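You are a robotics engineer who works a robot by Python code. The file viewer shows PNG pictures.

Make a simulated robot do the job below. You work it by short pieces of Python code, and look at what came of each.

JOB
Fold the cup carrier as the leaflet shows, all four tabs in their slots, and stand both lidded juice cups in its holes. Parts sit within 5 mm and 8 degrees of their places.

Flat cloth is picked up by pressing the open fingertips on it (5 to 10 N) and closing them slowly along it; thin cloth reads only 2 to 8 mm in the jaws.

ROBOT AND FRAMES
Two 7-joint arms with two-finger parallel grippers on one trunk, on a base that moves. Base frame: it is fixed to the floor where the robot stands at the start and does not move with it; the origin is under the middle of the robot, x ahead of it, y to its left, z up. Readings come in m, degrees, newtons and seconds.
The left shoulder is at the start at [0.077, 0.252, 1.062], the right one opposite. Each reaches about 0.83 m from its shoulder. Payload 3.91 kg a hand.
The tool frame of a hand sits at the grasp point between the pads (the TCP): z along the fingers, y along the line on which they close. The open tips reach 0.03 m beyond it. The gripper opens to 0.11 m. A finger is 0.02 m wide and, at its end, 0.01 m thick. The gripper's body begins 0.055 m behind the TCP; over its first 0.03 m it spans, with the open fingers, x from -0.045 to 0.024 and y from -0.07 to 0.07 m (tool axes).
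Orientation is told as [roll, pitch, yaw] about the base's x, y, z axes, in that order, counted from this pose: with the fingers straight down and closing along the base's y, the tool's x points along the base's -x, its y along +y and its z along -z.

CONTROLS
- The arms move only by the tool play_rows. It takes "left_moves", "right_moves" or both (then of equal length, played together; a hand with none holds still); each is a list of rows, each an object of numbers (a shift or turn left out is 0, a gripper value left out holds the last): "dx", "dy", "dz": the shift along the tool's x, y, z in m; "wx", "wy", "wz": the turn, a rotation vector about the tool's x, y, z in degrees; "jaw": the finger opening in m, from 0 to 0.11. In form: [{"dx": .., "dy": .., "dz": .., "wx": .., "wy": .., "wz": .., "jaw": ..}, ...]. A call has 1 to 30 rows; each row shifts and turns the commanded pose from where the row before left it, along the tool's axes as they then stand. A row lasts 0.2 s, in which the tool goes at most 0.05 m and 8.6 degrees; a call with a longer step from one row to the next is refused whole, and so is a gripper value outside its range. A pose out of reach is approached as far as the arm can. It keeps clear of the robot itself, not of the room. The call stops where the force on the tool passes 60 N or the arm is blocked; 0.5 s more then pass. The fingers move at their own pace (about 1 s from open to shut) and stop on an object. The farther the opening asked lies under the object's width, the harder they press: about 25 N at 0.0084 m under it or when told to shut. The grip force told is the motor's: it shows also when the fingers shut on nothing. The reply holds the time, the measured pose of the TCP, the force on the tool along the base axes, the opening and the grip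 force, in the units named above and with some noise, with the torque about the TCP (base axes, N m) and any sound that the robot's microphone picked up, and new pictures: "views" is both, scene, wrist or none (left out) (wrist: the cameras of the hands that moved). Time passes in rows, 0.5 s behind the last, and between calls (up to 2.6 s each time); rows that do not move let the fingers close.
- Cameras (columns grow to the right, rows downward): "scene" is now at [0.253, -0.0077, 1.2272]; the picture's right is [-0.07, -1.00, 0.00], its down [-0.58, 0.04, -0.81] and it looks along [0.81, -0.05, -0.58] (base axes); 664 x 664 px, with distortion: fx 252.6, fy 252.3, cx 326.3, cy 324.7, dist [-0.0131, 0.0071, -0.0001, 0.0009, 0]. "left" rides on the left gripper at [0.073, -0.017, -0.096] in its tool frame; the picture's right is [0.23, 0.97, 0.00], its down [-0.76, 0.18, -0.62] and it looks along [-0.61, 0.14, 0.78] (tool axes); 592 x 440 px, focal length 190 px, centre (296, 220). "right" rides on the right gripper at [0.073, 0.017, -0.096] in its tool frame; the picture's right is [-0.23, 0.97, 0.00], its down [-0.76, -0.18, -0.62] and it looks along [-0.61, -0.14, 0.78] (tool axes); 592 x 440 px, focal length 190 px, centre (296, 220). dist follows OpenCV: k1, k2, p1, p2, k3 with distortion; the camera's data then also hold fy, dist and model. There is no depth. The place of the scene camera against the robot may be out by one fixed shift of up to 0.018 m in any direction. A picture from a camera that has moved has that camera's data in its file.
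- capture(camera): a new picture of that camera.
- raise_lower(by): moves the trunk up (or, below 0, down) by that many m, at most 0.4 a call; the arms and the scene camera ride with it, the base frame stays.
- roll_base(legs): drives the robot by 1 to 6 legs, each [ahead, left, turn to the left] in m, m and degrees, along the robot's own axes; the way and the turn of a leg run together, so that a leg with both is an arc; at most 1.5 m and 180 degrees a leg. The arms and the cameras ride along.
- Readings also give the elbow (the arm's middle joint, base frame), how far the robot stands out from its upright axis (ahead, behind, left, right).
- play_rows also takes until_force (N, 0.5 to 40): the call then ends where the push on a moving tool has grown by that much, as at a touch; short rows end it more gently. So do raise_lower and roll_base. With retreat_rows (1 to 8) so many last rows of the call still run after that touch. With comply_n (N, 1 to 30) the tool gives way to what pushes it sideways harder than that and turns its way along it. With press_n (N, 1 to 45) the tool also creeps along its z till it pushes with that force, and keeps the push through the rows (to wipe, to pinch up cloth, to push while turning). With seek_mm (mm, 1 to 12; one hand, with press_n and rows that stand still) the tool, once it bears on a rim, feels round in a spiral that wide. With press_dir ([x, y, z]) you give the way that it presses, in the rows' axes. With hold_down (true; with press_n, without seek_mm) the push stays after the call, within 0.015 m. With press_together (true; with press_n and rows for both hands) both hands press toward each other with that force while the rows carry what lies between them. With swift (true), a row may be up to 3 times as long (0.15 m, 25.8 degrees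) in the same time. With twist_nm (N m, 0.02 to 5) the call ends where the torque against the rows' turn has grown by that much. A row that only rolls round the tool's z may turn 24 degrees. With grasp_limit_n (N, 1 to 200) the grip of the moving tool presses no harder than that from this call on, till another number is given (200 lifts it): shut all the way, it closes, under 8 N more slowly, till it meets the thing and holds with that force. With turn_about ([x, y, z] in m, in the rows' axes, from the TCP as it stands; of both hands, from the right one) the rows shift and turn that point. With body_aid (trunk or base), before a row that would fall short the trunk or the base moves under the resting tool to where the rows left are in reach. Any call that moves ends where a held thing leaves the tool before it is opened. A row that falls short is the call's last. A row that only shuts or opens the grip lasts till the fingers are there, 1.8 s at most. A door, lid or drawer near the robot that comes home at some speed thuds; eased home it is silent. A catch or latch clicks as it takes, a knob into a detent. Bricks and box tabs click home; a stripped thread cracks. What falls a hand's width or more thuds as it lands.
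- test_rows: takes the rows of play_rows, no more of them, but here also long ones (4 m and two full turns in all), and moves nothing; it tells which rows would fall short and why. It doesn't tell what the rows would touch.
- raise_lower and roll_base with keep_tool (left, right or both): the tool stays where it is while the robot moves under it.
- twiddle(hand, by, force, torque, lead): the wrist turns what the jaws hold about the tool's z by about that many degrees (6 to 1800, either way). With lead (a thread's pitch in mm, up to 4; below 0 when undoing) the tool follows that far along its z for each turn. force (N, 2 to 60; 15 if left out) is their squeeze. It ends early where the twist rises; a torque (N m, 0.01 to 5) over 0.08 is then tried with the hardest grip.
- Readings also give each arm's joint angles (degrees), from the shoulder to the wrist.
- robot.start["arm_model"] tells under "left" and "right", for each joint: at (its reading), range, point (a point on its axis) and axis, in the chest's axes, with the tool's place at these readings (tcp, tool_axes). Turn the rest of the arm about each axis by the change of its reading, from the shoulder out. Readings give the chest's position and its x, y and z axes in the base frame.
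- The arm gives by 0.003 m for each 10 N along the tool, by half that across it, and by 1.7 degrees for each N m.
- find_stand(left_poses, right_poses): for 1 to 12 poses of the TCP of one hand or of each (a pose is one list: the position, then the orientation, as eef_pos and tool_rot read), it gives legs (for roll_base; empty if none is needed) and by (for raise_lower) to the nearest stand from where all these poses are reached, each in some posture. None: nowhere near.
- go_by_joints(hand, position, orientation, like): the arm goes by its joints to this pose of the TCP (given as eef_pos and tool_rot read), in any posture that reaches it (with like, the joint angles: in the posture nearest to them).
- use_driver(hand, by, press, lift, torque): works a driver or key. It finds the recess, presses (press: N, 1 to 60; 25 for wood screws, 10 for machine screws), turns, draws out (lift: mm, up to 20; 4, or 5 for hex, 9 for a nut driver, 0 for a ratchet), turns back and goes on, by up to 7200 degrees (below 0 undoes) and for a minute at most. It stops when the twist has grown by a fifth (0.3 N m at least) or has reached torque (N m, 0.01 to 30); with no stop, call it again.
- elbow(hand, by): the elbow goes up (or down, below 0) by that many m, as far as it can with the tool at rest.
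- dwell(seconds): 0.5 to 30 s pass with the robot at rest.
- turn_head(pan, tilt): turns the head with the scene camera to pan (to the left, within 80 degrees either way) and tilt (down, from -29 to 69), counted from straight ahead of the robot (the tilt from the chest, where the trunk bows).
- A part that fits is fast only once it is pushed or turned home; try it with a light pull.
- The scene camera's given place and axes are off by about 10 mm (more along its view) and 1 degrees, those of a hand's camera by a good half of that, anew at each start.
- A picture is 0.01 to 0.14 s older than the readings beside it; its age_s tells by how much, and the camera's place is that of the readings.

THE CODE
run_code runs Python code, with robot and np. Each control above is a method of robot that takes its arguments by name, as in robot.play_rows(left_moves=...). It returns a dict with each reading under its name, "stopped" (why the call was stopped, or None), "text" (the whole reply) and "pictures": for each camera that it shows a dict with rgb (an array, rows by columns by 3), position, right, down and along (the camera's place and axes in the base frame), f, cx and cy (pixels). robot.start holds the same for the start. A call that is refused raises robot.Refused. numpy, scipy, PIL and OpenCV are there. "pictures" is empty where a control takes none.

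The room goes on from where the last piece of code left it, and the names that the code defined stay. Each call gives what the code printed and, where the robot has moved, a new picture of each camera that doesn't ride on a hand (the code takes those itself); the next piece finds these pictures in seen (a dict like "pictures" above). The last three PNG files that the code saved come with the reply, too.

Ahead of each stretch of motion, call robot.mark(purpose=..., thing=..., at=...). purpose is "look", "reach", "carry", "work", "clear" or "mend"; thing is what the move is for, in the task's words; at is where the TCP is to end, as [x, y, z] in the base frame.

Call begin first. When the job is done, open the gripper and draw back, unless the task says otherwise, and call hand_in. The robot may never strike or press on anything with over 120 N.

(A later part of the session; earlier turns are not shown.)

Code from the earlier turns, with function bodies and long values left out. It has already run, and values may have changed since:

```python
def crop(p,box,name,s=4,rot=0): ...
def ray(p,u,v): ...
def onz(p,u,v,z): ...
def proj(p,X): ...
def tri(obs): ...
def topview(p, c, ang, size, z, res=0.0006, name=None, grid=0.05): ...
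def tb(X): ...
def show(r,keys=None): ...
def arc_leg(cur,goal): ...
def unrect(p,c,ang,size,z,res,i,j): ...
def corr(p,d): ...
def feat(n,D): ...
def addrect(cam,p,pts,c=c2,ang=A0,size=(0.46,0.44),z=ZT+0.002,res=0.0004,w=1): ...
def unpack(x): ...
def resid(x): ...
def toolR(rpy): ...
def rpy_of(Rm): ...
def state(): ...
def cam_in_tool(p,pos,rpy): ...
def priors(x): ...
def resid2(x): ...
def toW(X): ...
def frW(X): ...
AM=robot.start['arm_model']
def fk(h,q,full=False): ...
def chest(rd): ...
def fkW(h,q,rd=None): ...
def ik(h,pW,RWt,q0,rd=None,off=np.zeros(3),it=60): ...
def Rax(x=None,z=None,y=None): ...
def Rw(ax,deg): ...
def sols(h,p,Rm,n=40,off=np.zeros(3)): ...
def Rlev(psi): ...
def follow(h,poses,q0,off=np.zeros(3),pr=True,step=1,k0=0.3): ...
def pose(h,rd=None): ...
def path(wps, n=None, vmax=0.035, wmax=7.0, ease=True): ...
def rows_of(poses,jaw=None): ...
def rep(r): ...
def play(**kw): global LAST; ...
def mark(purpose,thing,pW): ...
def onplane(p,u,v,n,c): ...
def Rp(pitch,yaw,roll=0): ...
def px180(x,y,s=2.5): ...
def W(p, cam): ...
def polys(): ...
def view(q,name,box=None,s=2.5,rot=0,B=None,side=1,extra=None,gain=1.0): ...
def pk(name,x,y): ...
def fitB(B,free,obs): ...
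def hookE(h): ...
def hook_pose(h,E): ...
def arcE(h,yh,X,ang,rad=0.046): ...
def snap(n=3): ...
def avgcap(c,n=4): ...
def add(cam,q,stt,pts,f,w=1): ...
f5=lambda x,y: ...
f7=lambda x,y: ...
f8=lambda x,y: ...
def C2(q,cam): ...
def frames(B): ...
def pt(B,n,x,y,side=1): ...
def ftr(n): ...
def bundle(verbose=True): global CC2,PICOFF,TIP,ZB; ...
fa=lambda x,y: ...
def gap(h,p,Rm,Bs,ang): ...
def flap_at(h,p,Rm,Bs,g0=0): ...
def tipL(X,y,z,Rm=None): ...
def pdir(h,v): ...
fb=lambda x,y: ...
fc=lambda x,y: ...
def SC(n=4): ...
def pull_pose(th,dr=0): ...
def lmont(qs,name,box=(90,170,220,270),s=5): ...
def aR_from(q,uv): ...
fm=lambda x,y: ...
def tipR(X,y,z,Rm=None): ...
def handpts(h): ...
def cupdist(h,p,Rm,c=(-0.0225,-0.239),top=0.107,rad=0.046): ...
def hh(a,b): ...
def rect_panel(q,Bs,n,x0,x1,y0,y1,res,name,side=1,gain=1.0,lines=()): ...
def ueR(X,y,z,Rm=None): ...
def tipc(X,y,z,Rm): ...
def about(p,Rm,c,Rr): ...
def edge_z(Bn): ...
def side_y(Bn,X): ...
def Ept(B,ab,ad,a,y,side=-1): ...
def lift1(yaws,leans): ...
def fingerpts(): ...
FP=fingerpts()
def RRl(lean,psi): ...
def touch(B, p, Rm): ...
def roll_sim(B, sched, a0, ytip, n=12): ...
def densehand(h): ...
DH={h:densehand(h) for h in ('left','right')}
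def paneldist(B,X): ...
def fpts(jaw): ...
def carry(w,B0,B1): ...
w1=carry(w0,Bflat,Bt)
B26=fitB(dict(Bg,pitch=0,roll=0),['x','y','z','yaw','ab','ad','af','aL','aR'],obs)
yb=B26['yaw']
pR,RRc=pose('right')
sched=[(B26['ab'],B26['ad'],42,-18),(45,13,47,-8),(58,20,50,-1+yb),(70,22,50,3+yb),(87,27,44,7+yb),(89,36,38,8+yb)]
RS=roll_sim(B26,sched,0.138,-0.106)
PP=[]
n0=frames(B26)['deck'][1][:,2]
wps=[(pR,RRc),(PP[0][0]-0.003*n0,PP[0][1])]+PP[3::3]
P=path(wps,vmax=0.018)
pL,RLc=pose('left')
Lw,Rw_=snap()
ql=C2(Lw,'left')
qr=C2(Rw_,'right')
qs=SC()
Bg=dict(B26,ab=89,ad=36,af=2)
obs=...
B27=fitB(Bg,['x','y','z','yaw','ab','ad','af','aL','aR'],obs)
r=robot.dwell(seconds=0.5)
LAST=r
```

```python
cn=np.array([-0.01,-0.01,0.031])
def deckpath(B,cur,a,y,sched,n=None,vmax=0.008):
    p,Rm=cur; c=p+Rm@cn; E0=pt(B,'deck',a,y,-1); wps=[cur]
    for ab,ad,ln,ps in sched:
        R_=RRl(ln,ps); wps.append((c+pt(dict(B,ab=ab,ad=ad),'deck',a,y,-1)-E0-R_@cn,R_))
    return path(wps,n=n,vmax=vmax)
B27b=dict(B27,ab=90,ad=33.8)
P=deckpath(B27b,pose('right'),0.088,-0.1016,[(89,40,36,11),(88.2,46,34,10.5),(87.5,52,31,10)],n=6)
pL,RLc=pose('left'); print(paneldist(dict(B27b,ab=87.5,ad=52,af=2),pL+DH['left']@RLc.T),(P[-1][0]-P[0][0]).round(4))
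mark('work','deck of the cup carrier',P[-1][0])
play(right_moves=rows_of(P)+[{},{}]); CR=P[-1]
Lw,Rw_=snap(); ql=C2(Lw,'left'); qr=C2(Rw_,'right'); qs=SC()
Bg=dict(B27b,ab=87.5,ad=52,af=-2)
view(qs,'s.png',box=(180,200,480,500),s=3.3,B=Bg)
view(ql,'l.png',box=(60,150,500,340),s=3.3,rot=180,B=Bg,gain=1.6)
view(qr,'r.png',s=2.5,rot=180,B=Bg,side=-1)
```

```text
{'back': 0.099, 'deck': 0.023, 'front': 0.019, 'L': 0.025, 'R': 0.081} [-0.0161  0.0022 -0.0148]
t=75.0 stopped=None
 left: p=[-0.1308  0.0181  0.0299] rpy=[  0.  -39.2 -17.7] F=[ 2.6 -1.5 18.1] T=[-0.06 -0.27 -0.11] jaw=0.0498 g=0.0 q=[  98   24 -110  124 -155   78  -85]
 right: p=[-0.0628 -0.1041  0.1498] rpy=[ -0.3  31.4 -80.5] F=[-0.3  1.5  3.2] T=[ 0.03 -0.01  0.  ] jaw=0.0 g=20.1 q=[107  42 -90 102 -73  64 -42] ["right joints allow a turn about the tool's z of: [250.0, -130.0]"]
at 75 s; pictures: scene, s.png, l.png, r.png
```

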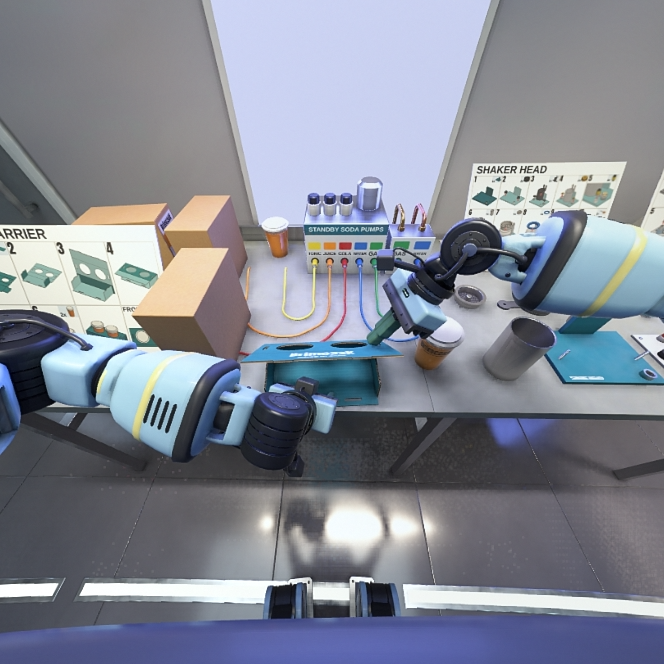

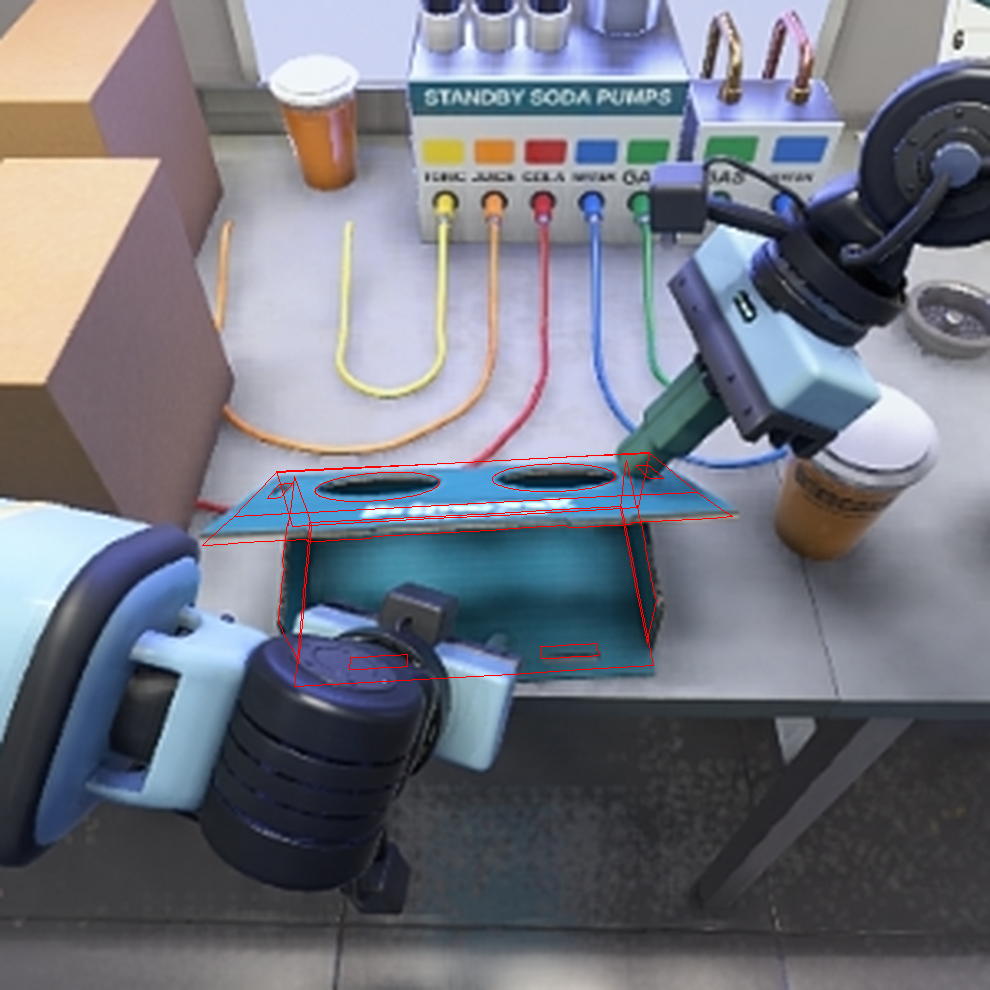

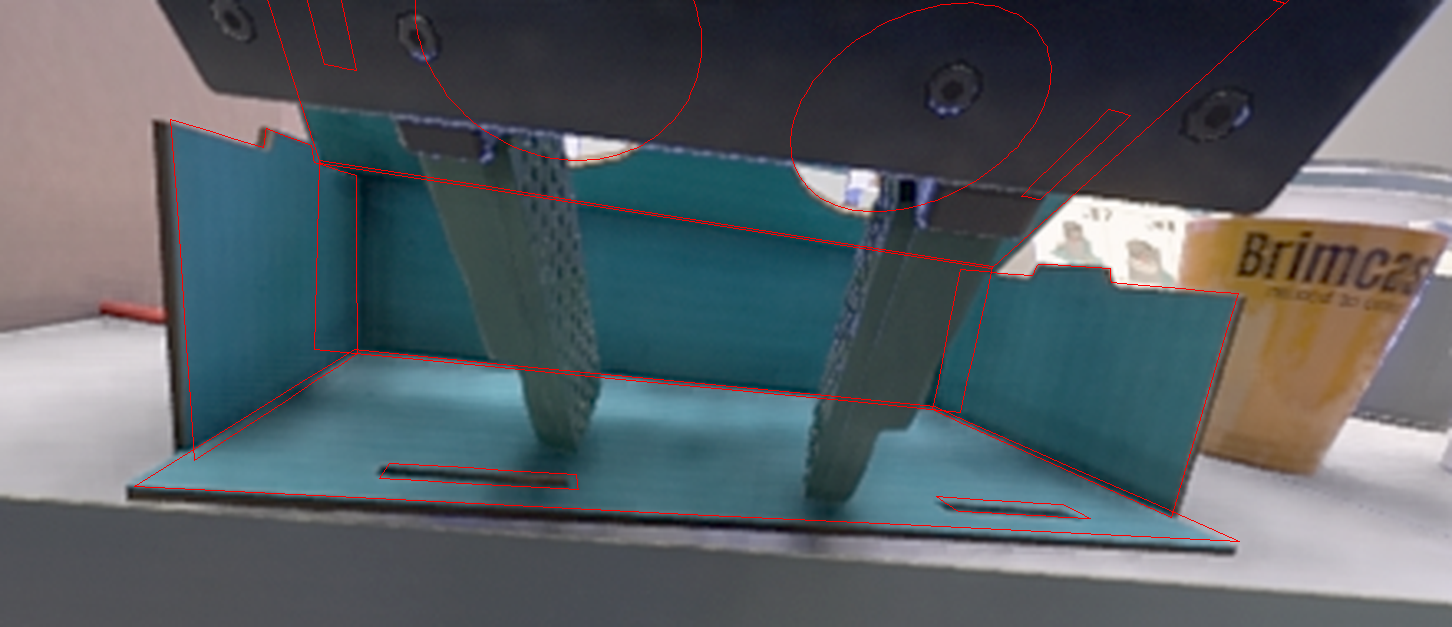

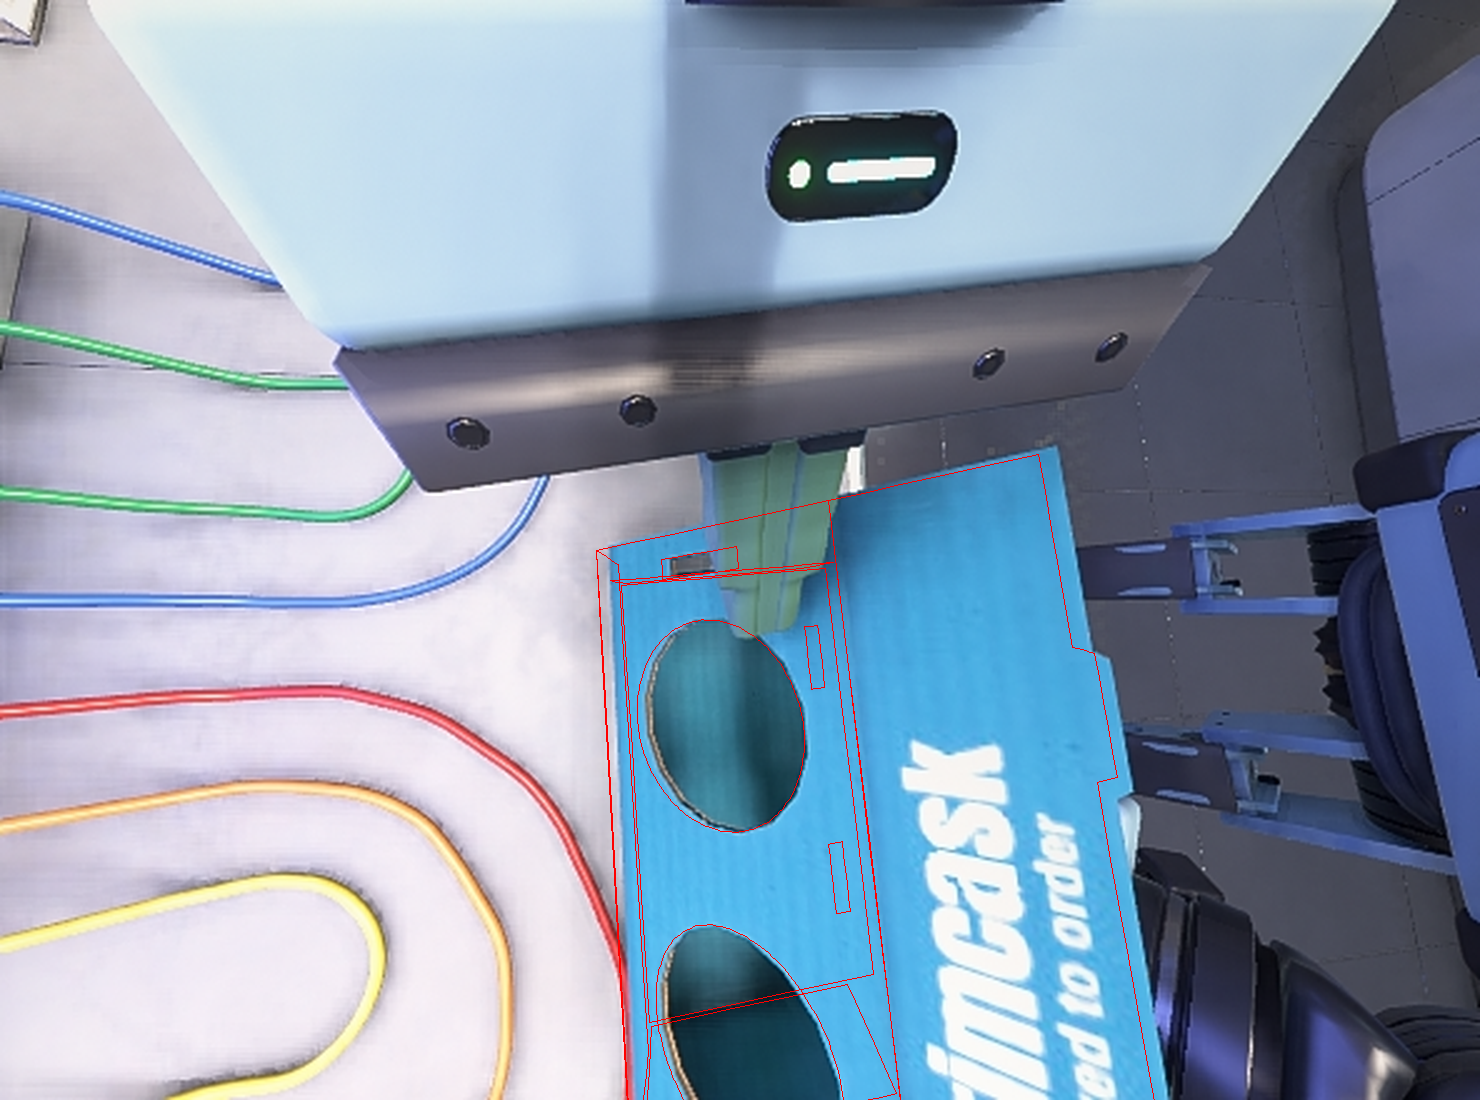

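```python
obs=[(qr,ftr('farR-'),px180(1057,447)),(qr,ftr('bdR-'),px180(607,549)),(qr,ftr('holeR-'),px180(726,725)),
     (ql,ftr('FL'),pk('l.png',128,488)),(ql,ftr('FR'),pk('l.png',1233,547)),(ql,ftr('foL'),pk('l.png',170,123)),(ql,ftr('foR'),pk('l.png',1238,295)),
     (qs,ftr('farL'),pk('s.png',200,539)),(qs,ftr('farR'),pk('s.png',738,516)),(qs,ftr('FR'),pk('s.png',655,675))]
B28=fitB(Bg,['x','y','z','yaw','ab','ad','af','aL','aR'],obs)
print(touch(B28,*pose('right')))
def cartondist(X):
    lo=np.array([-0.082,0.203,-0.01]); hi=np.array([0.11,0.30,0.198]); return round(float(np.linalg.norm(np.maximum(0,np.maximum(lo-X,X-hi)),axis=1).min()),3)
def tabledist(X):
    lo=np.array([-0.148,-1,-0.04]); hi=np.array([0.6,1,-0.003]); return round(float(np.linalg.norm(np.maximum(0,np.maximum(lo-X,X-hi)),axis=1).min()),3)
def inB(B,x,y,z): return np.array([B['x'],B['y'],0])+Rw('z',B['yaw'])@np.array([x,y,z])
cl=np.array([-0.01,-0.01,0.031])
pL,RLc=pose('left')
RN=Rp(60,-55+B28['yaw'])
nud=lambda B,gap,z=0.042,Rm=None:(inB(B,-0.094,0.1131+gap,z)-RN@cl,RN)
cmd=(pL+np.array([-0.0003,0.002,-0.004]),w1[1])
wl=[cmd,(cmd[0]+np.array([-0.012,0.003,0.014]),Rp(39,-20)),tipc(-0.150,0.050,0.028,Rp(46,-33)),tipc(-0.158,0.105,0.033,Rp(54,-46)),tipc(-0.135,0.136,0.034,Rp(59,-51)),nud(B28,0.008)]
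PL=path(wl,n=13)
for i,w in enumerate(PL):
    X=w[0]+np.r_[DH['left'],fpts(0.05 if i<3 else 0.025 if i<5 else 0.0)]@w[1].T
    print(i,w[0].round(3),[min(v for k,v in paneldist(dict(B28,ad=ad,af=0),X).items() if k in('deck','front')) for ad in (49,60,70,80,90)],paneldist(B28,X)['L'],cartondist(X),tabledist(X))
Q=follow('left',PL,LAST['left_joint angles'],step=1)
```

```text
res [ 0.1 -1.2 -1.2 -0.7  0.6  0.9 -0.5 -0.6 -1.5  0.9 -0.   0.2  0.  -0.3 -0.7  0.5 -1.  -1.  -0.6 -2.6]
{'x': -0.0172, 'y': 0.0082, 'yaw': 3.9249, 'aL': 88.4774, 'aR': 92.4838, 'ab': 92.8052, 'ad': 44.9789, 'af': -4.3743, 'z': -0.0033, 'pitch': 0, 'roll': 0}
(np.float64(0.0020141485758510664), np.int64(56), array([ 0.0853, -0.1023, -0.0032]))
0 [-0.131  0.02   0.026] [0.013, 0.0, 0.0, 0.0, 0.0] 0.023 0.119 0.0
1 [-0.14   0.022  0.037] [0.009, 0.0, 0.0, 0.0, 0.0] 0.031 0.12 0.009
2 [-0.147  0.026  0.042] [0.009, 0.0, 0.0, 0.0, 0.0] 0.035 0.119 0.015
3 [-0.155  0.033  0.045] [0.011, 0.0, 0.0, 0.0, 0.0] 0.038 0.115 0.018
4 [-0.162  0.044  0.048] [0.012, 0.0, 0.0, 0.0, 0.0] 0.042 0.108 0.021
5 [-0.167  0.056  0.049] [0.015, 0.0, 0.0, 0.0, 0.0] 0.048 0.099 0.023
6 [-0.17  0.07  0.05] [0.021, 0.0, 0.0, 0.0, 0.0] 0.043 0.089 0.025
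7 [-0.173  0.087  0.051] [0.029, 0.003, 0.0, 0.0, 0.0] 0.033 0.078 0.026
8 [-0.175  0.105  0.051] [0.038, 0.013, 0.002, 0.0, 0.0] 0.026 0.067 0.028
9 [-0.175  0.122  0.051] [0.048, 0.022, 0.012, 0.005, 0.0] 0.018 0.059 0.029
10 [-0.17   0.14   0.051] [0.058, 0.032, 0.022, 0.017, 0.0] 0.015 0.049 0.028
11 [-0.157  0.155  0.05 ] [0.063, 0.039, 0.028, 0.024, 0.008] 0.017 0.036 0.028
12 [-0.145  0.156  0.05 ] [0.06, 0.036, 0.023, 0.024, 0.009] 0.012 0.024 0.028
13 [-0.132  0.154  0.049] [0.053, 0.029, 0.014, 0.021, 0.008] 0.008 0.011 0.028
0 [  98.   23. -110.  123. -154.   78.  -84.] 0.0001 [-0.2   0.35  0.26]
1 [  99.   24. -110.  126. -154.   78.  -85.] 0.0 [-0.2   0.35  0.27]
2 [  99.   26. -111.  129. -156.   77.  -85.] 0.0 [-0.2   0.36  0.27]
3 [  99.   29. -112.  132. -160.   76.  -87.] 0.0 [-0.21  0.38  0.27]
4 [  98.   33. -112.  135. -164.   73.  -90.] 0.0001 [-0.22  0.4   0.26]
5 [  80.   41.  -93.  137. -164.   72. -111.] 0.0085 [-0.28  0.44  0.2 ]
6 [  37.   36.  -50.  138. -164.   73. -150.] 0.0063 [-0.41  0.41  0.08]
7 [  38.   43.  -51.  139. -163.   65. -149.] 0.0001 [-0.42  0.45  0.1 ]
8 [  38.   50.  -52.  139. -160.   55. -150.] 0.0001 [-0.42  0.48  0.13]
9 [  39.   57.  -53.  139. -156.   45. -152.] 0.0 [-0.43  0.5   0.16]
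10 [  40.   62.  -54.  137. -153.   36. -154.] 0.0 [-0.44  0.52  0.18]
11 [  44.   66.  -58.  133. -148.   27. -157.] 0.0001 [-0.43  0.53  0.2 ]
12 [  49.   66.  -62.  130. -145.   23. -159.] 0.0001 [-0.42  0.53  0.21]
13 [  54.   65.  -66.  128. -145.   22. -158.] 0.0 [-0.41  0.53  0.21]
at 75 s; pictures: none, as the robot has not moved
```

```python
Bn=dict(B28,ab=90,af=0,aL=90)
DHs=DH['left'][::3]
def nudpose(Rm,z,gap=0.0,Xr=-0.096,B=Bn):
    Rb=Rw('z',B['yaw']); Y=FP@Rm.T@Rb; i=np.argmin(Y[:,1]-1e-3*Y[:,2])
    return (inB(B,Xr,0.1131+gap,z)-Rm@FP[i],Rm),i
q0=np.array(LAST['left_joint angles']); rg=np.array(AM['left']['range']); print(rg)
res=[]
for pit in (35,40,45,50,55):
  for yaw in (-35,-45,-55,-65,-75):
    for roll in (-30,0,30,60,90):
        Rm=Rp(pit,yaw,roll)
        for z in (0.046,0.042,0.038,0.034,0.030):
            w,i=nudpose(Rm,z); d0=paneldist(dict(Bn,ad=90),w[0]+FP@Rm.T)
            if min(d0['deck'],d0['front'])>=0.004: break
        else: continue
        X=w[0]+DHs@Rm.T
        dd=min(min(v for k,v in paneldist(dict(Bn,ad=ad),X).items() if k in('deck','front')) for ad in (70,75,80,85,90))
        cd=cartondist(X); td=tabledist(np.r_[X,w[0]+FP@Rm.T])
        if dd<0.006 or cd<0.010 or td<0.008: continue
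        P_=path([(pL,RLc),w],n=6); q=follow('left',P_,q0,pr=False)[-1]; e=ik('left',w[0],Rm,q)[1]
        print(pit,yaw,roll,z,dd,cd,td,q.round(),round(e,4))
```

```text
[[ -66.  170.]
 [ -23.  147.]
 [-147.  147.]
 [   2.  144.]
 [-164.  164.]
 [-115.  115.]
 [-172.  172.]]
40 -55 60 0.03 0.007 0.02 0.015 [ 127.   47. -142.  128. -158.   22. -172.] 0.0
45 -45 60 0.038 0.006 0.031 0.022 [ 111.   56. -125.  133. -162.   36. -172.] 0.0001
45 -55 60 0.038 0.014 0.023 0.022 [ 123.   52. -138.  129. -164.   21. -172.] 0.0
50 -45 30 0.038 0.007 0.019 0.028 [  82.   62.  -92.  132. -155.   37. -163.] 0.0
50 -45 60 0.038 0.01 0.032 0.02 [ 108.   58. -122.  133. -164.   34. -172.] 0.0162
50 -55 60 0.042 0.019 0.024 0.024 [ 121.   54. -136.  129. -164.   19. -172.] 0.0168
55 -45 30 0.038 0.009 0.023 0.027 [  64.   63.  -75.  132. -157.   34. -169.] 0.0001
55 -45 60 0.042 0.015 0.034 0.023 [ 107.   59. -119.  132. -164.   31. -172.] 0.0351
55 -45 90 0.042 0.009 0.025 0.029 [ 135.   39. -143.  133. -164.   34. -172.] 0.0867
55 -55 -30 0.042 0.01 0.011 0.023 [  82.   65.  -95.  128. -148.   21. -117.] 0.0001
55 -55 60 0.042 0.024 0.023 0.023 [ 119.   56. -133.  128. -164.   17. -172.] 0.036
at 75 s; pictures: none, as the robot has not moved
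```

```python
park=(np.array([-0.232,0.075,0.095]),Rp(24,-18))
wl=[cmd,(cmd[0]+np.array([-0.016,0.003,0.012]),Rp(38,-17)),(np.array([-0.185,0.040,0.055]),Rp(33,-17)),park]
PL=path(wl,n=8)
for i,w in enumerate(PL):
    X=w[0]+np.r_[DH['left'],fpts(0.05)]@w[1].T
    print(i,w[0].round(3),[min(v for k,v in paneldist(dict(B28,ab=90,ad=ad,af=-2),X).items() if k in('deck','front')) for ad in (48,55,60,70,80,90)],paneldist(B28,X)['L'],cartondist(X),tabledist(X))
Q=follow('left',PL,LAST['left_joint angles'],step=1,k0=1)
print(robot.test_rows(left_moves=rows_of(PL))['text'])
```

```text
0 [-0.131  0.02   0.026] [0.023, 0.009, 0.0, 0.0, 0.0, 0.0] 0.023 0.119 0.0
1 [-0.141  0.022  0.034] [0.024, 0.008, 0.0, 0.0, 0.0, 0.0] 0.032 0.121 0.006
2 [-0.155  0.025  0.042] [0.027, 0.009, 0.0, 0.0, 0.0, 0.0] 0.044 0.122 0.014
3 [-0.171  0.032  0.048] [0.03, 0.011, 0.0, 0.0, 0.0, 0.0] 0.049 0.123 0.021
4 [-0.187  0.041  0.056] [0.033, 0.012, 0.001, 0.0, 0.0, 0.0] 0.051 0.124 0.035
5 [-0.202  0.05   0.066] [0.035, 0.016, 0.002, 0.006, 0.0, 0.0] 0.053 0.125 0.052
6 [-0.214  0.059  0.077] [0.038, 0.019, 0.006, 0.021, 0.005, 0.0] 0.058 0.127 0.066
7 [-0.225  0.068  0.087] [0.041, 0.023, 0.018, 0.028, 0.009, 0.002] 0.065 0.128 0.08
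8 [-0.232  0.075  0.095] [0.044, 0.03, 0.028, 0.031, 0.014, 0.011] 0.072 0.129 0.091
0 [  99.   23. -111.  123. -154.   77.  -84.] 0.0001 [-0.2   0.35  0.26]
1 [ 100.   23. -111.  126. -153.   79.  -82.] 0.0 [-0.19  0.35  0.27]
2 [ 101.   23. -112.  129. -152.   81.  -80.] 0.0 [-0.19  0.35  0.28]
3 [ 103.   24. -112.  132. -149.   82.  -79.] 0.0 [-0.19  0.35  0.28]
4 [ 104.   25. -112.  135. -146.   83.  -79.] 0.0 [-0.19  0.36  0.29]
5 [ 105.   26. -111.  138. -142.   84.  -79.] 0.0 [-0.2   0.36  0.3 ]
6 [ 107.   27. -110.  141. -137.   84.  -79.] 0.0 [-0.2   0.37  0.31]
7 [ 108.   29. -109.  144. -133.   85.  -79.] 0.0 [-0.2   0.38  0.32]
8 [ 104.   31. -102.  144. -130.   88.  -84.] 0.0057 [-0.21  0.39  0.3 ]
left hand would fall short: row 8 (row 8: joint 4 at its end (1 is at the shoulder); short by 0.011 m and 1.0 degrees; the last pose is in reach with the trunk moved by 0.05 m; with body_aid the robot looks for a place from which the rows are in reach)
at 75 s; pictures: scene
```

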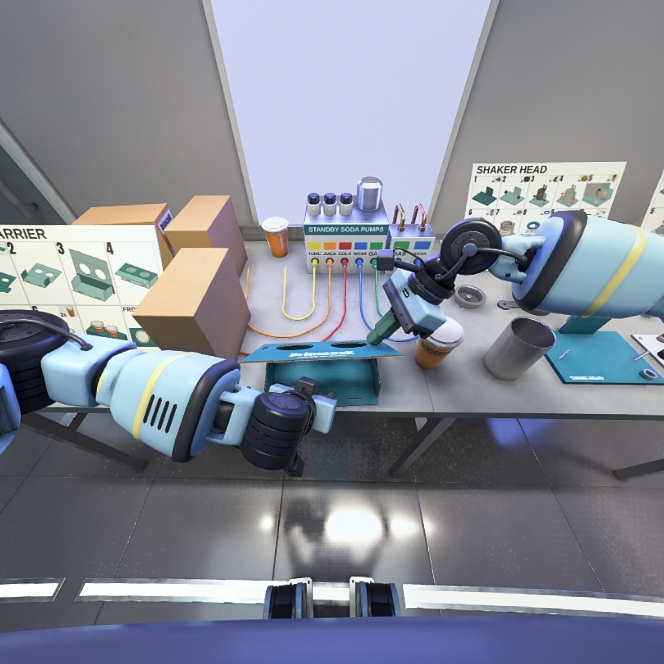

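```python
park=(np.array([-0.228,0.012,0.100]),Rp(20,-3))
wl=[cmd,(cmd[0]+np.array([-0.016,0.001,0.012]),Rp(38,-16)),(np.array([-0.185,0.018,0.055]),Rp(32,-11)),park]
PL=path(wl,n=8)
B28b=dict(B28,x=-0.019,yaw=3.4,ab=90.5,ad=47.3)
PR=deckpath(B28b,pose('right'),0.0853,-0.1023,[(90.5,58,27,8.5),(90.5,69,22,6),(90.5,80,17,3.5)],n=7)
ads=[47.3]*6+list(47.3+32.7*(0.65*np.linspace(0,1,8)+0.35*(0.5-0.5*np.cos(np.pi*np.linspace(0,1,8)))))
ok=True
for i in range(14):
    w=PL[min(i,8)]; X=w[0]+np.r_[DH['left'],fpts(0.05)]@w[1].T
    d=min(v for k,v in paneldist(dict(B28b,ad=ads[i],af=-2),X).items() if k in('deck','front')); print(i,round(ads[i]),d,end=' | '); ok&=d>0.008
t=robot.test_rows(left_moves=rows_of(PL))['text']; print(t)
print(PR[-1][0].round(4),hh(park,PR[-1]))
if ok and 'fall short' not in t:
    rl=rows_of(PL)+[{}]*7; rr=[{}]*6+rows_of(PR)+[{},{}]
    mark('work','deck of the cup carrier',PR[-1][0])
    play(left_moves=rl,right_moves=rr); CL=PL[-1]; CR=PR[-1]
    Lw,Rw_=snap(); ql=C2(Lw,'left'); qr=C2(Rw_,'right'); qs=SC()
    Bg=dict(B28b,ad=80,af=0)
    view(qs,'s.png',box=(220,280,440,460),s=5,B=Bg,side=-1)
    view(ql,'l.png',s=2.5,rot=180,B=Bg,gain=1.3)
    view(qr,'r.png',s=2.5,rot=180,B=Bg,side=-1)
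```

```text
0 47 0.023 | 1 47 0.024 | 2 47 0.028 | 3 47 0.034 | 4 47 0.038 | 5 47 0.042 | 6 47 0.046 | 7 51 0.04 | 8 56 0.037 | 9 61 0.036 | 10 66 0.043 | 11 72 0.032 | 12 76 0.024 | 13 80 0.019 | every row is in reach
[-0.0856 -0.0984  0.1078] 0.061633450058691766
t=78.1 stopped=None
 left: p=[-0.2286  0.0137  0.0951] rpy=[ -0.1 -20.2  -3.3] F=[-1.  -0.6 -0.3] T=[ 0.02 -0.04 -0.02] jaw=0.0499 g=0.1 q=[  99   16  -95  134 -123  100  -68]
 right: p=[-0.0861 -0.0983  0.1072] rpy=[ -0.1  16.9 -86.2] F=[1.  0.1 2.7] T=[-0.02 -0.01 -0.04] jaw=0.0 g=19.0 q=[111  37 -98 108 -87  66 -22] ["left joints allow a turn about the tool's z of: [130.0, -250.0]", "right joints allow a turn about the tool's z of: [190.0, -150.0]"]
at 78 s; pictures: scene, s.png, l.png, r.png
```

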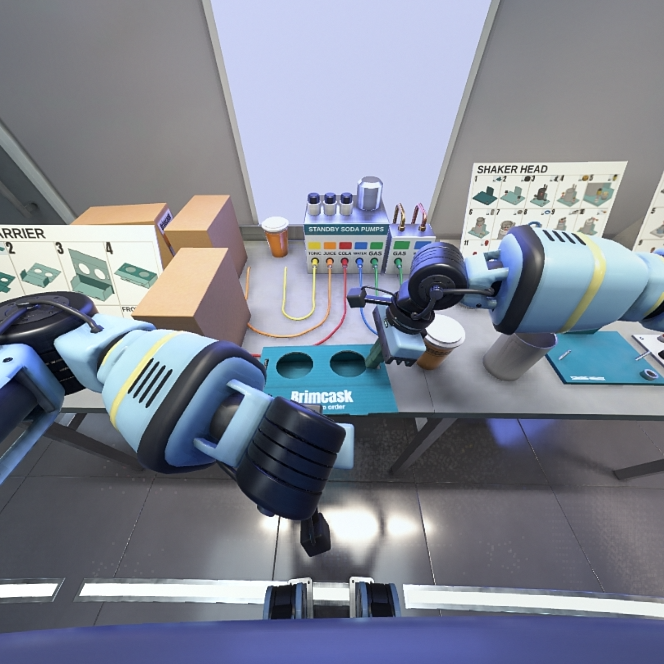

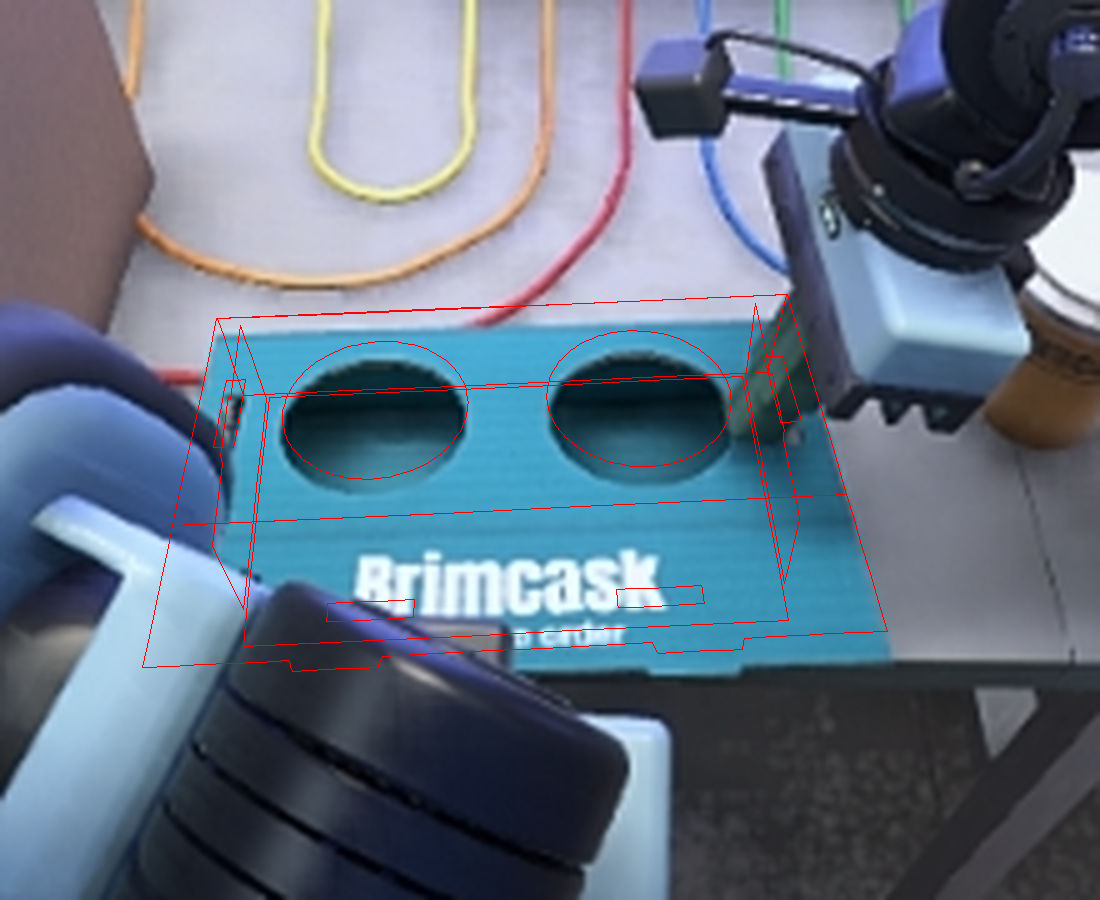

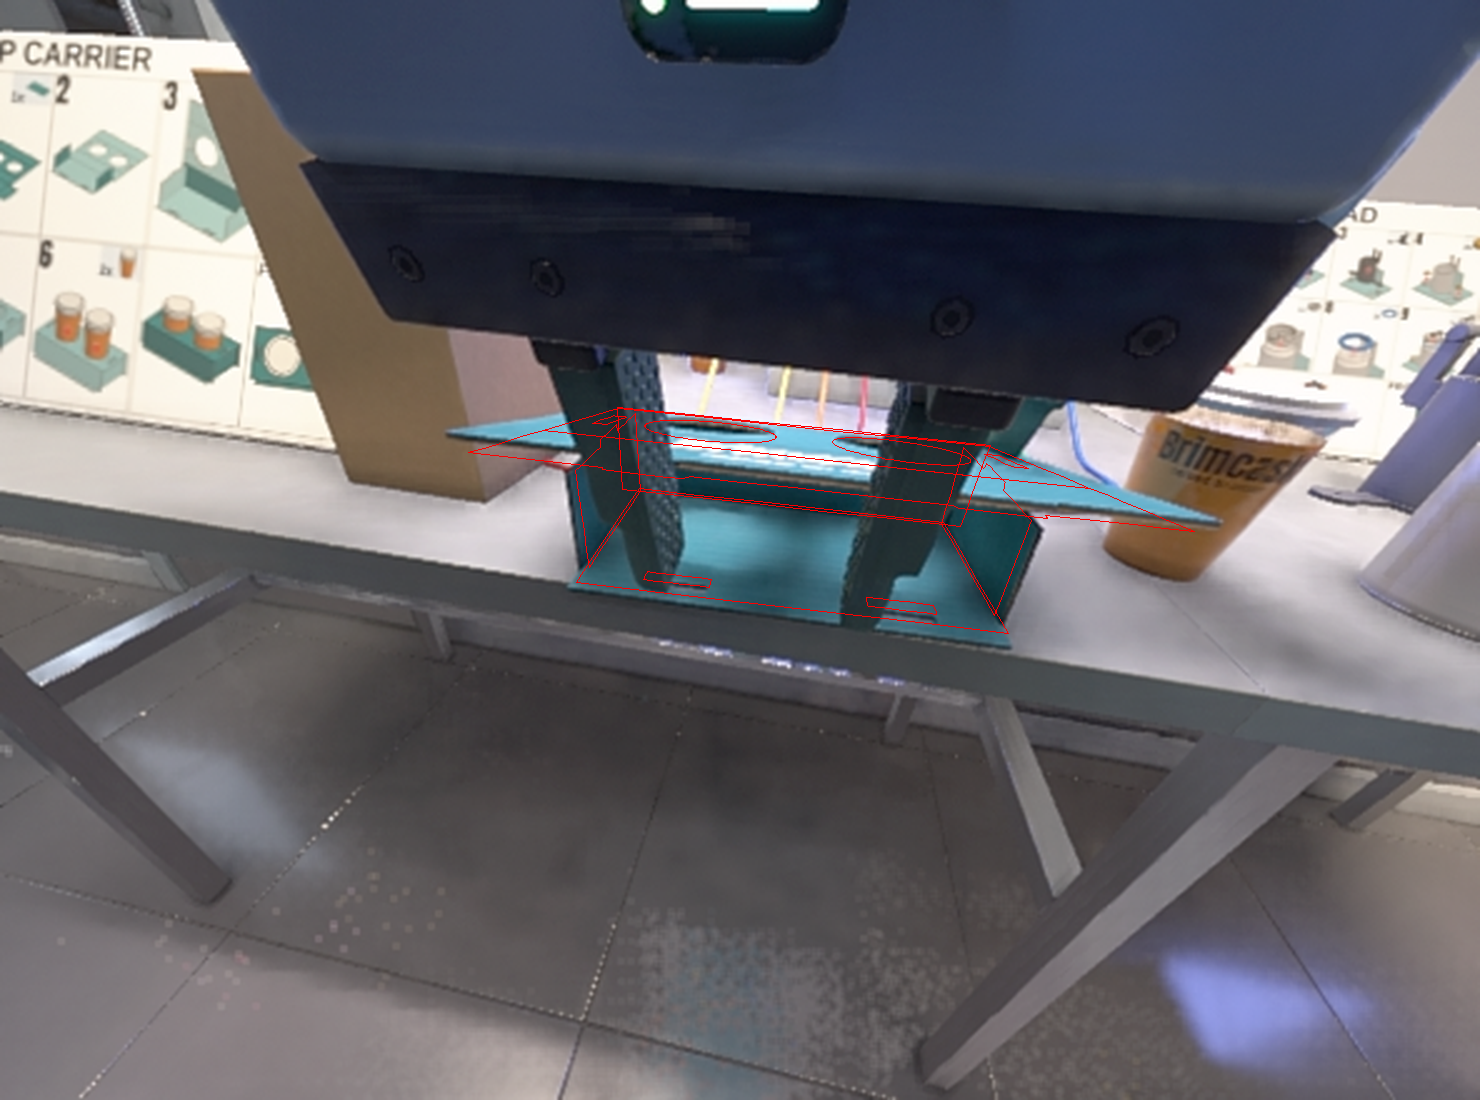

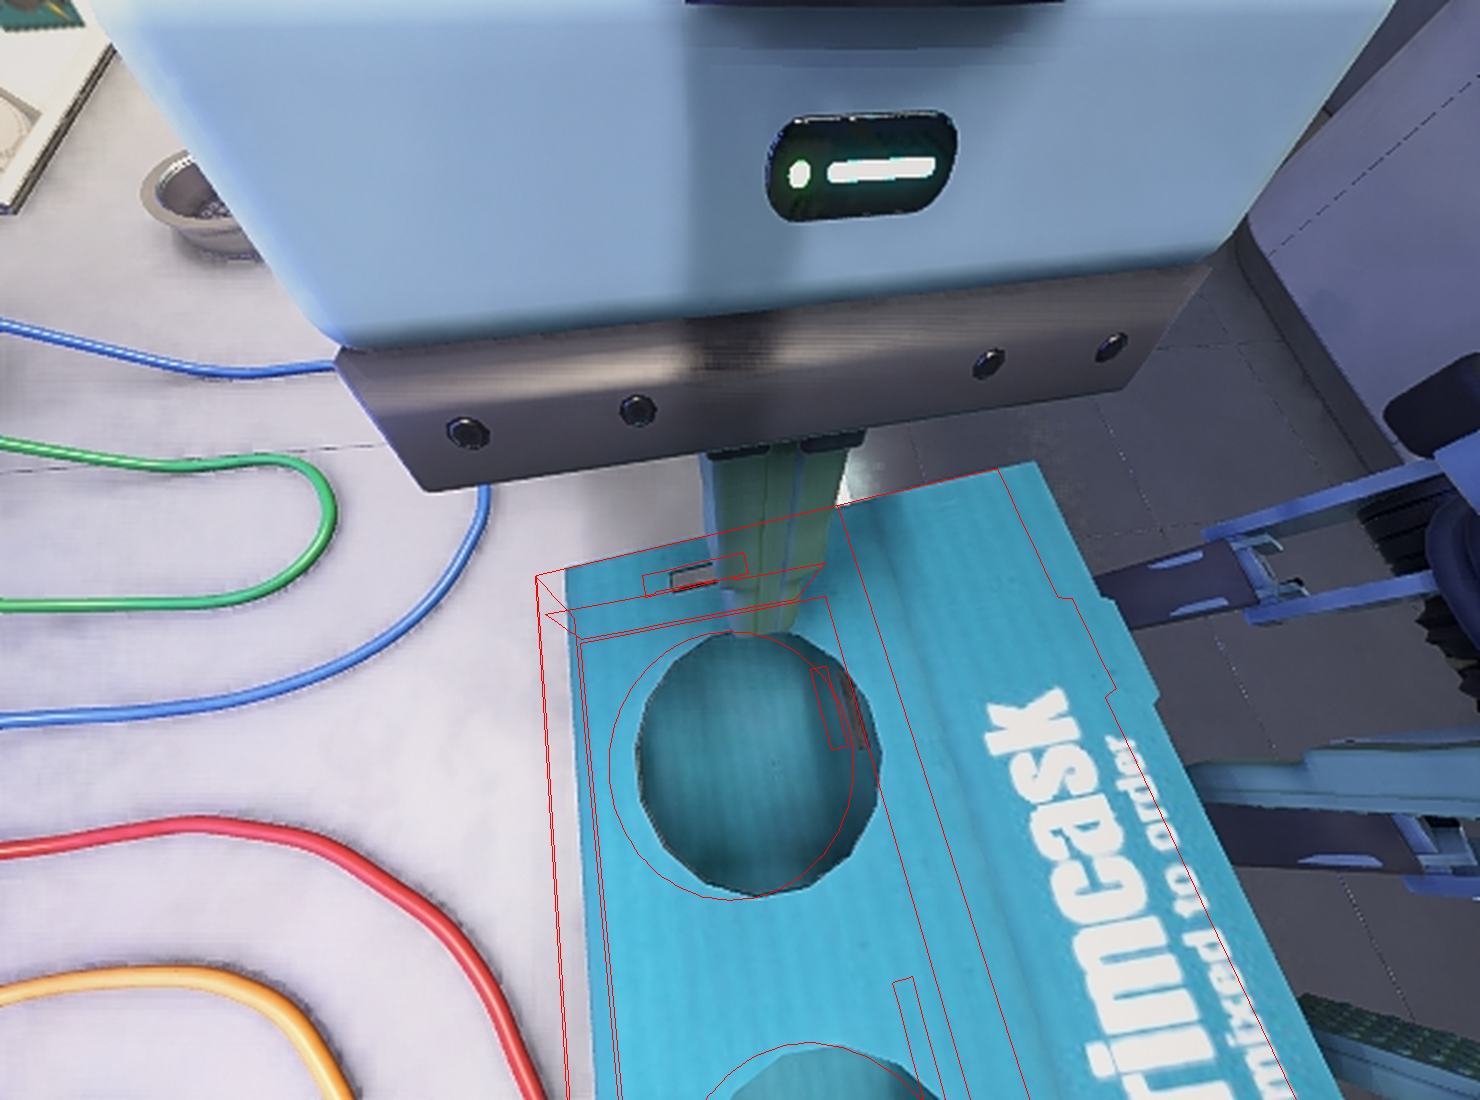

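```python
obs=[(qr,ftr('farR-'),px180(1036,461)),(qr,ftr('bdR-'),px180(565,569)),(qr,ftr('holeR-'),px180(758,762)),
     (ql,ftr('FL'),px180(569,587)),(ql,ftr('FR'),px180(1011,645)),(ql,ftr('foR-'),px180(1043,529)),(ql,ftr('foL-'),px180(567,468)),(ql,ftr('farL-'),px180(447,431)),(ql,ftr('farR-'),px180(1221,520))]
B29=fitB(dict(Bg,z=-0.003,aL=88.7),['x','y','yaw','ab','ad','af'],obs)
print(touch(B29,*pose('right')))
view(qr,'r.png',box=(230,170,400,260),s=8,rot=180,B=B29,side=-1)
view(qr,'r2.png',box=(230,170,400,260),s=8,rot=180)
view(qs,'s.png',box=(245,330,310,400),s=12)
```

```text
res [ 0.2 -0.7 -0.4 -1.1  0.1  3.7  0.3  0.6  0.4  0.4  1.1  0.2  1.3 -1.8  0.2  0.2  0.6  0.5]
{'x': -0.0253, 'y': 0.008, 'yaw': 2.2876, 'aL': 88.7, 'aR': 92.4838, 'ab': 92.4464, 'ad': 72.2246, 'af': 10.4509, 'z': -0.003, 'pitch': 0, 'roll': 0}
(np.float64(-0.005029291645418786), np.int64(56), array([ 0.0741, -0.1046,  0.0039]))
at 78 s; pictures: r.png, r2.png, s.png
```

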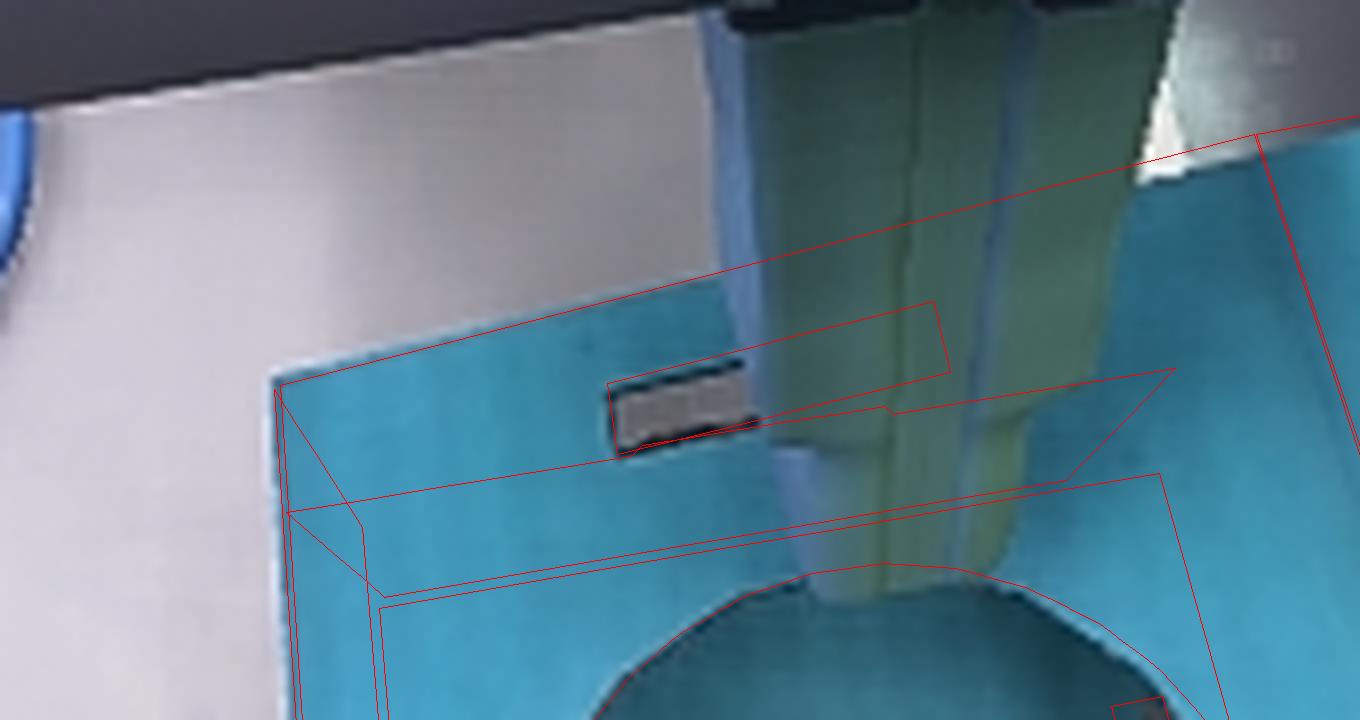

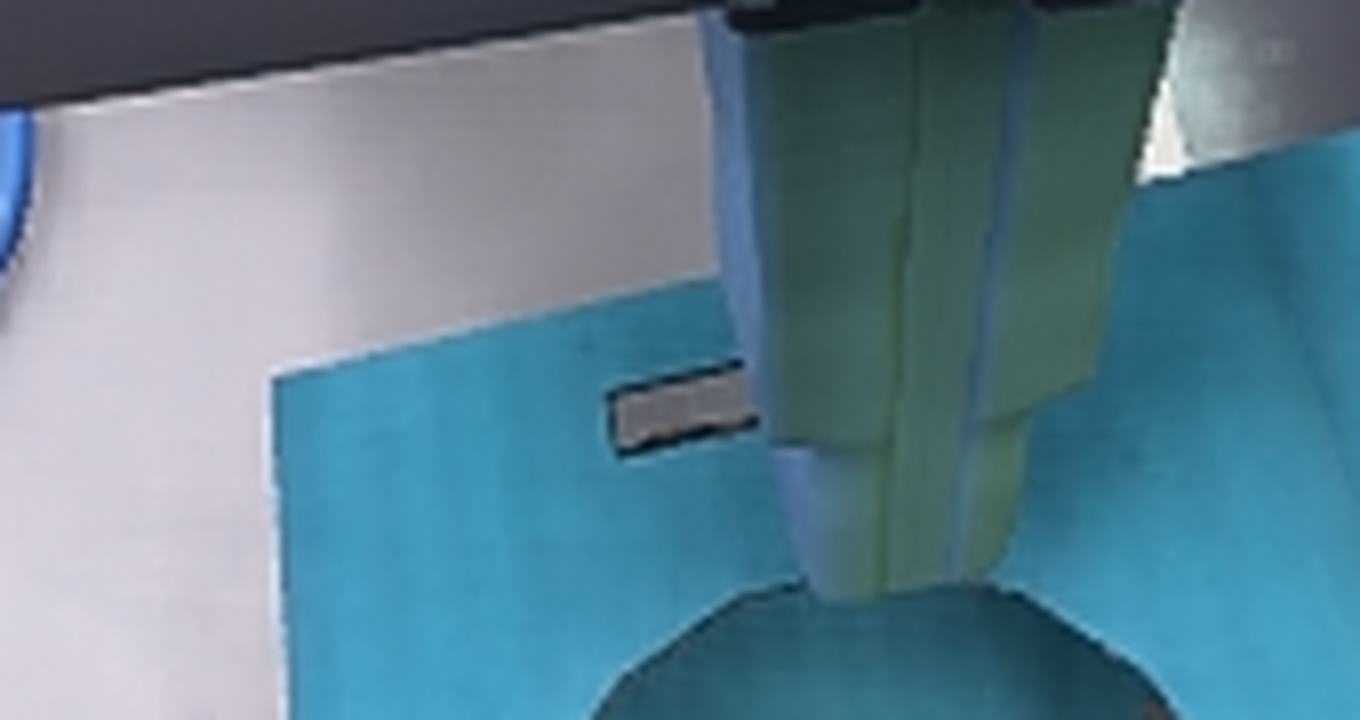

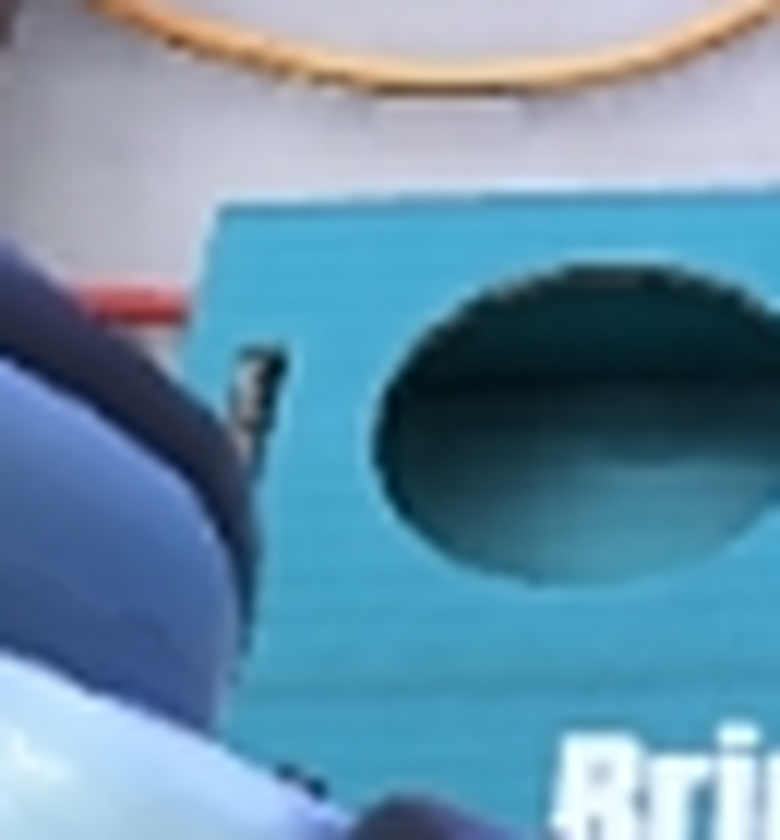

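```python
pR,RRc=pose('right')
end=(pR+np.array([-0.002,0,-0.008]),RRc)
rr=rows_of(path([(pR,RRc),end],n=3,ease=False))+[{}]*4
mark('work','deck of the cup carrier, pressed onto the end-flap tabs',pR+np.array([-0.002,0,-0.016]))
r=play(right_moves=rr,press_n=10,press_dir=pdir('right',[0,0,-1]),hold_down=True)
print(r['text'])
Lw,Rw_=snap(); ql=C2(Lw,'left'); qr=C2(Rw_,'right'); qs=SC()
Bg=dict(B29,ab=91,ad=89,af=0,x=-0.027)
view(qs,'s.png',box=(220,280,440,460),s=5)
view(ql,'l.png',box=(80,150,440,320),s=4,rot=180,gain=1.3)
view(qr,'r.png',s=2.5,rot=180,B=Bg,side=-1)
```

```text
t=79.8 stopped=None
 left: p=[-0.229   0.0135  0.095 ] rpy=[ -0.1 -20.2  -3.3] F=[-0.2  0.8 -0.2] T=[ 0.01  0.02 -0.02] jaw=0.0499 g=0.1 q=[  99   16  -95  134 -123  100  -68]
 right: p=[-0.088  -0.0977  0.0922] rpy=[ -0.1  17.  -86.1] F=[-0.2 -1.   9.1] T=[-0.06 -0.03  0.03] jaw=0.0 g=19.6 q=[109  36 -99 108 -89  65 -22] ["right joints allow a turn about the tool's z of: [190.0, -150.0]"]
time: 79.8
left_eef_pos: [0.5576, -0.0953, 0.9369]
left_tool_rot: [-0.1, -20.2, 34.7]
left_force: [-0.6, 0.5, -0.2]
left_mean force: [0.0, -0.1, -0.05]
left_torque: [0.0, 0.02, -0.02]
left_gripper_width: 0.0499
left_grip_force: 0.1
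left_joint angles: [99.3, 15.8, -95.4, 134.0, -123.3, 99.7, -68.3]
left_elbow: [0.4183, 0.1632, 1.1125]
right_eef_pos: [0.7372, -0.0962, 0.9341]
right_tool_rot: [-0.1, 17.0, -48.1]
right_force: [0.4, -0.9, 9.1]
right_mean force: [0.56, 0.12, 4.26]
right_still pressing with: 10
right_torque: [-0.03, -0.06, 0.03]
right_gripper_width: 0.0
right_grip_force: 19.6
right_joint angles: [109.2, 36.5, -99.1, 108.0, -88.6, 64.8, -22.3]
right_elbow: [0.8569, -0.4309, 1.1689]
right joints allow a turn about the tool's z of: [190.0, -150.0]
trunk travel left (down, up): [-0.444, 0.071]
robot x, y, heading: [0.3279, -0.3122, 39.6]
stands out: [0.512, 0.28, 0.383, 0.493]
chest position: [0.3526, -0.2942, 1.1927]
chest axes: [[0.7178, 0.5915, -0.3673], [-0.6359, 0.7718, 0.0], [0.2834, 0.2335, 0.9301]]
head pan, tilt: [0.0, 47.9]
at 80 s; pictures: scene, s.png, l.png, r.png
```

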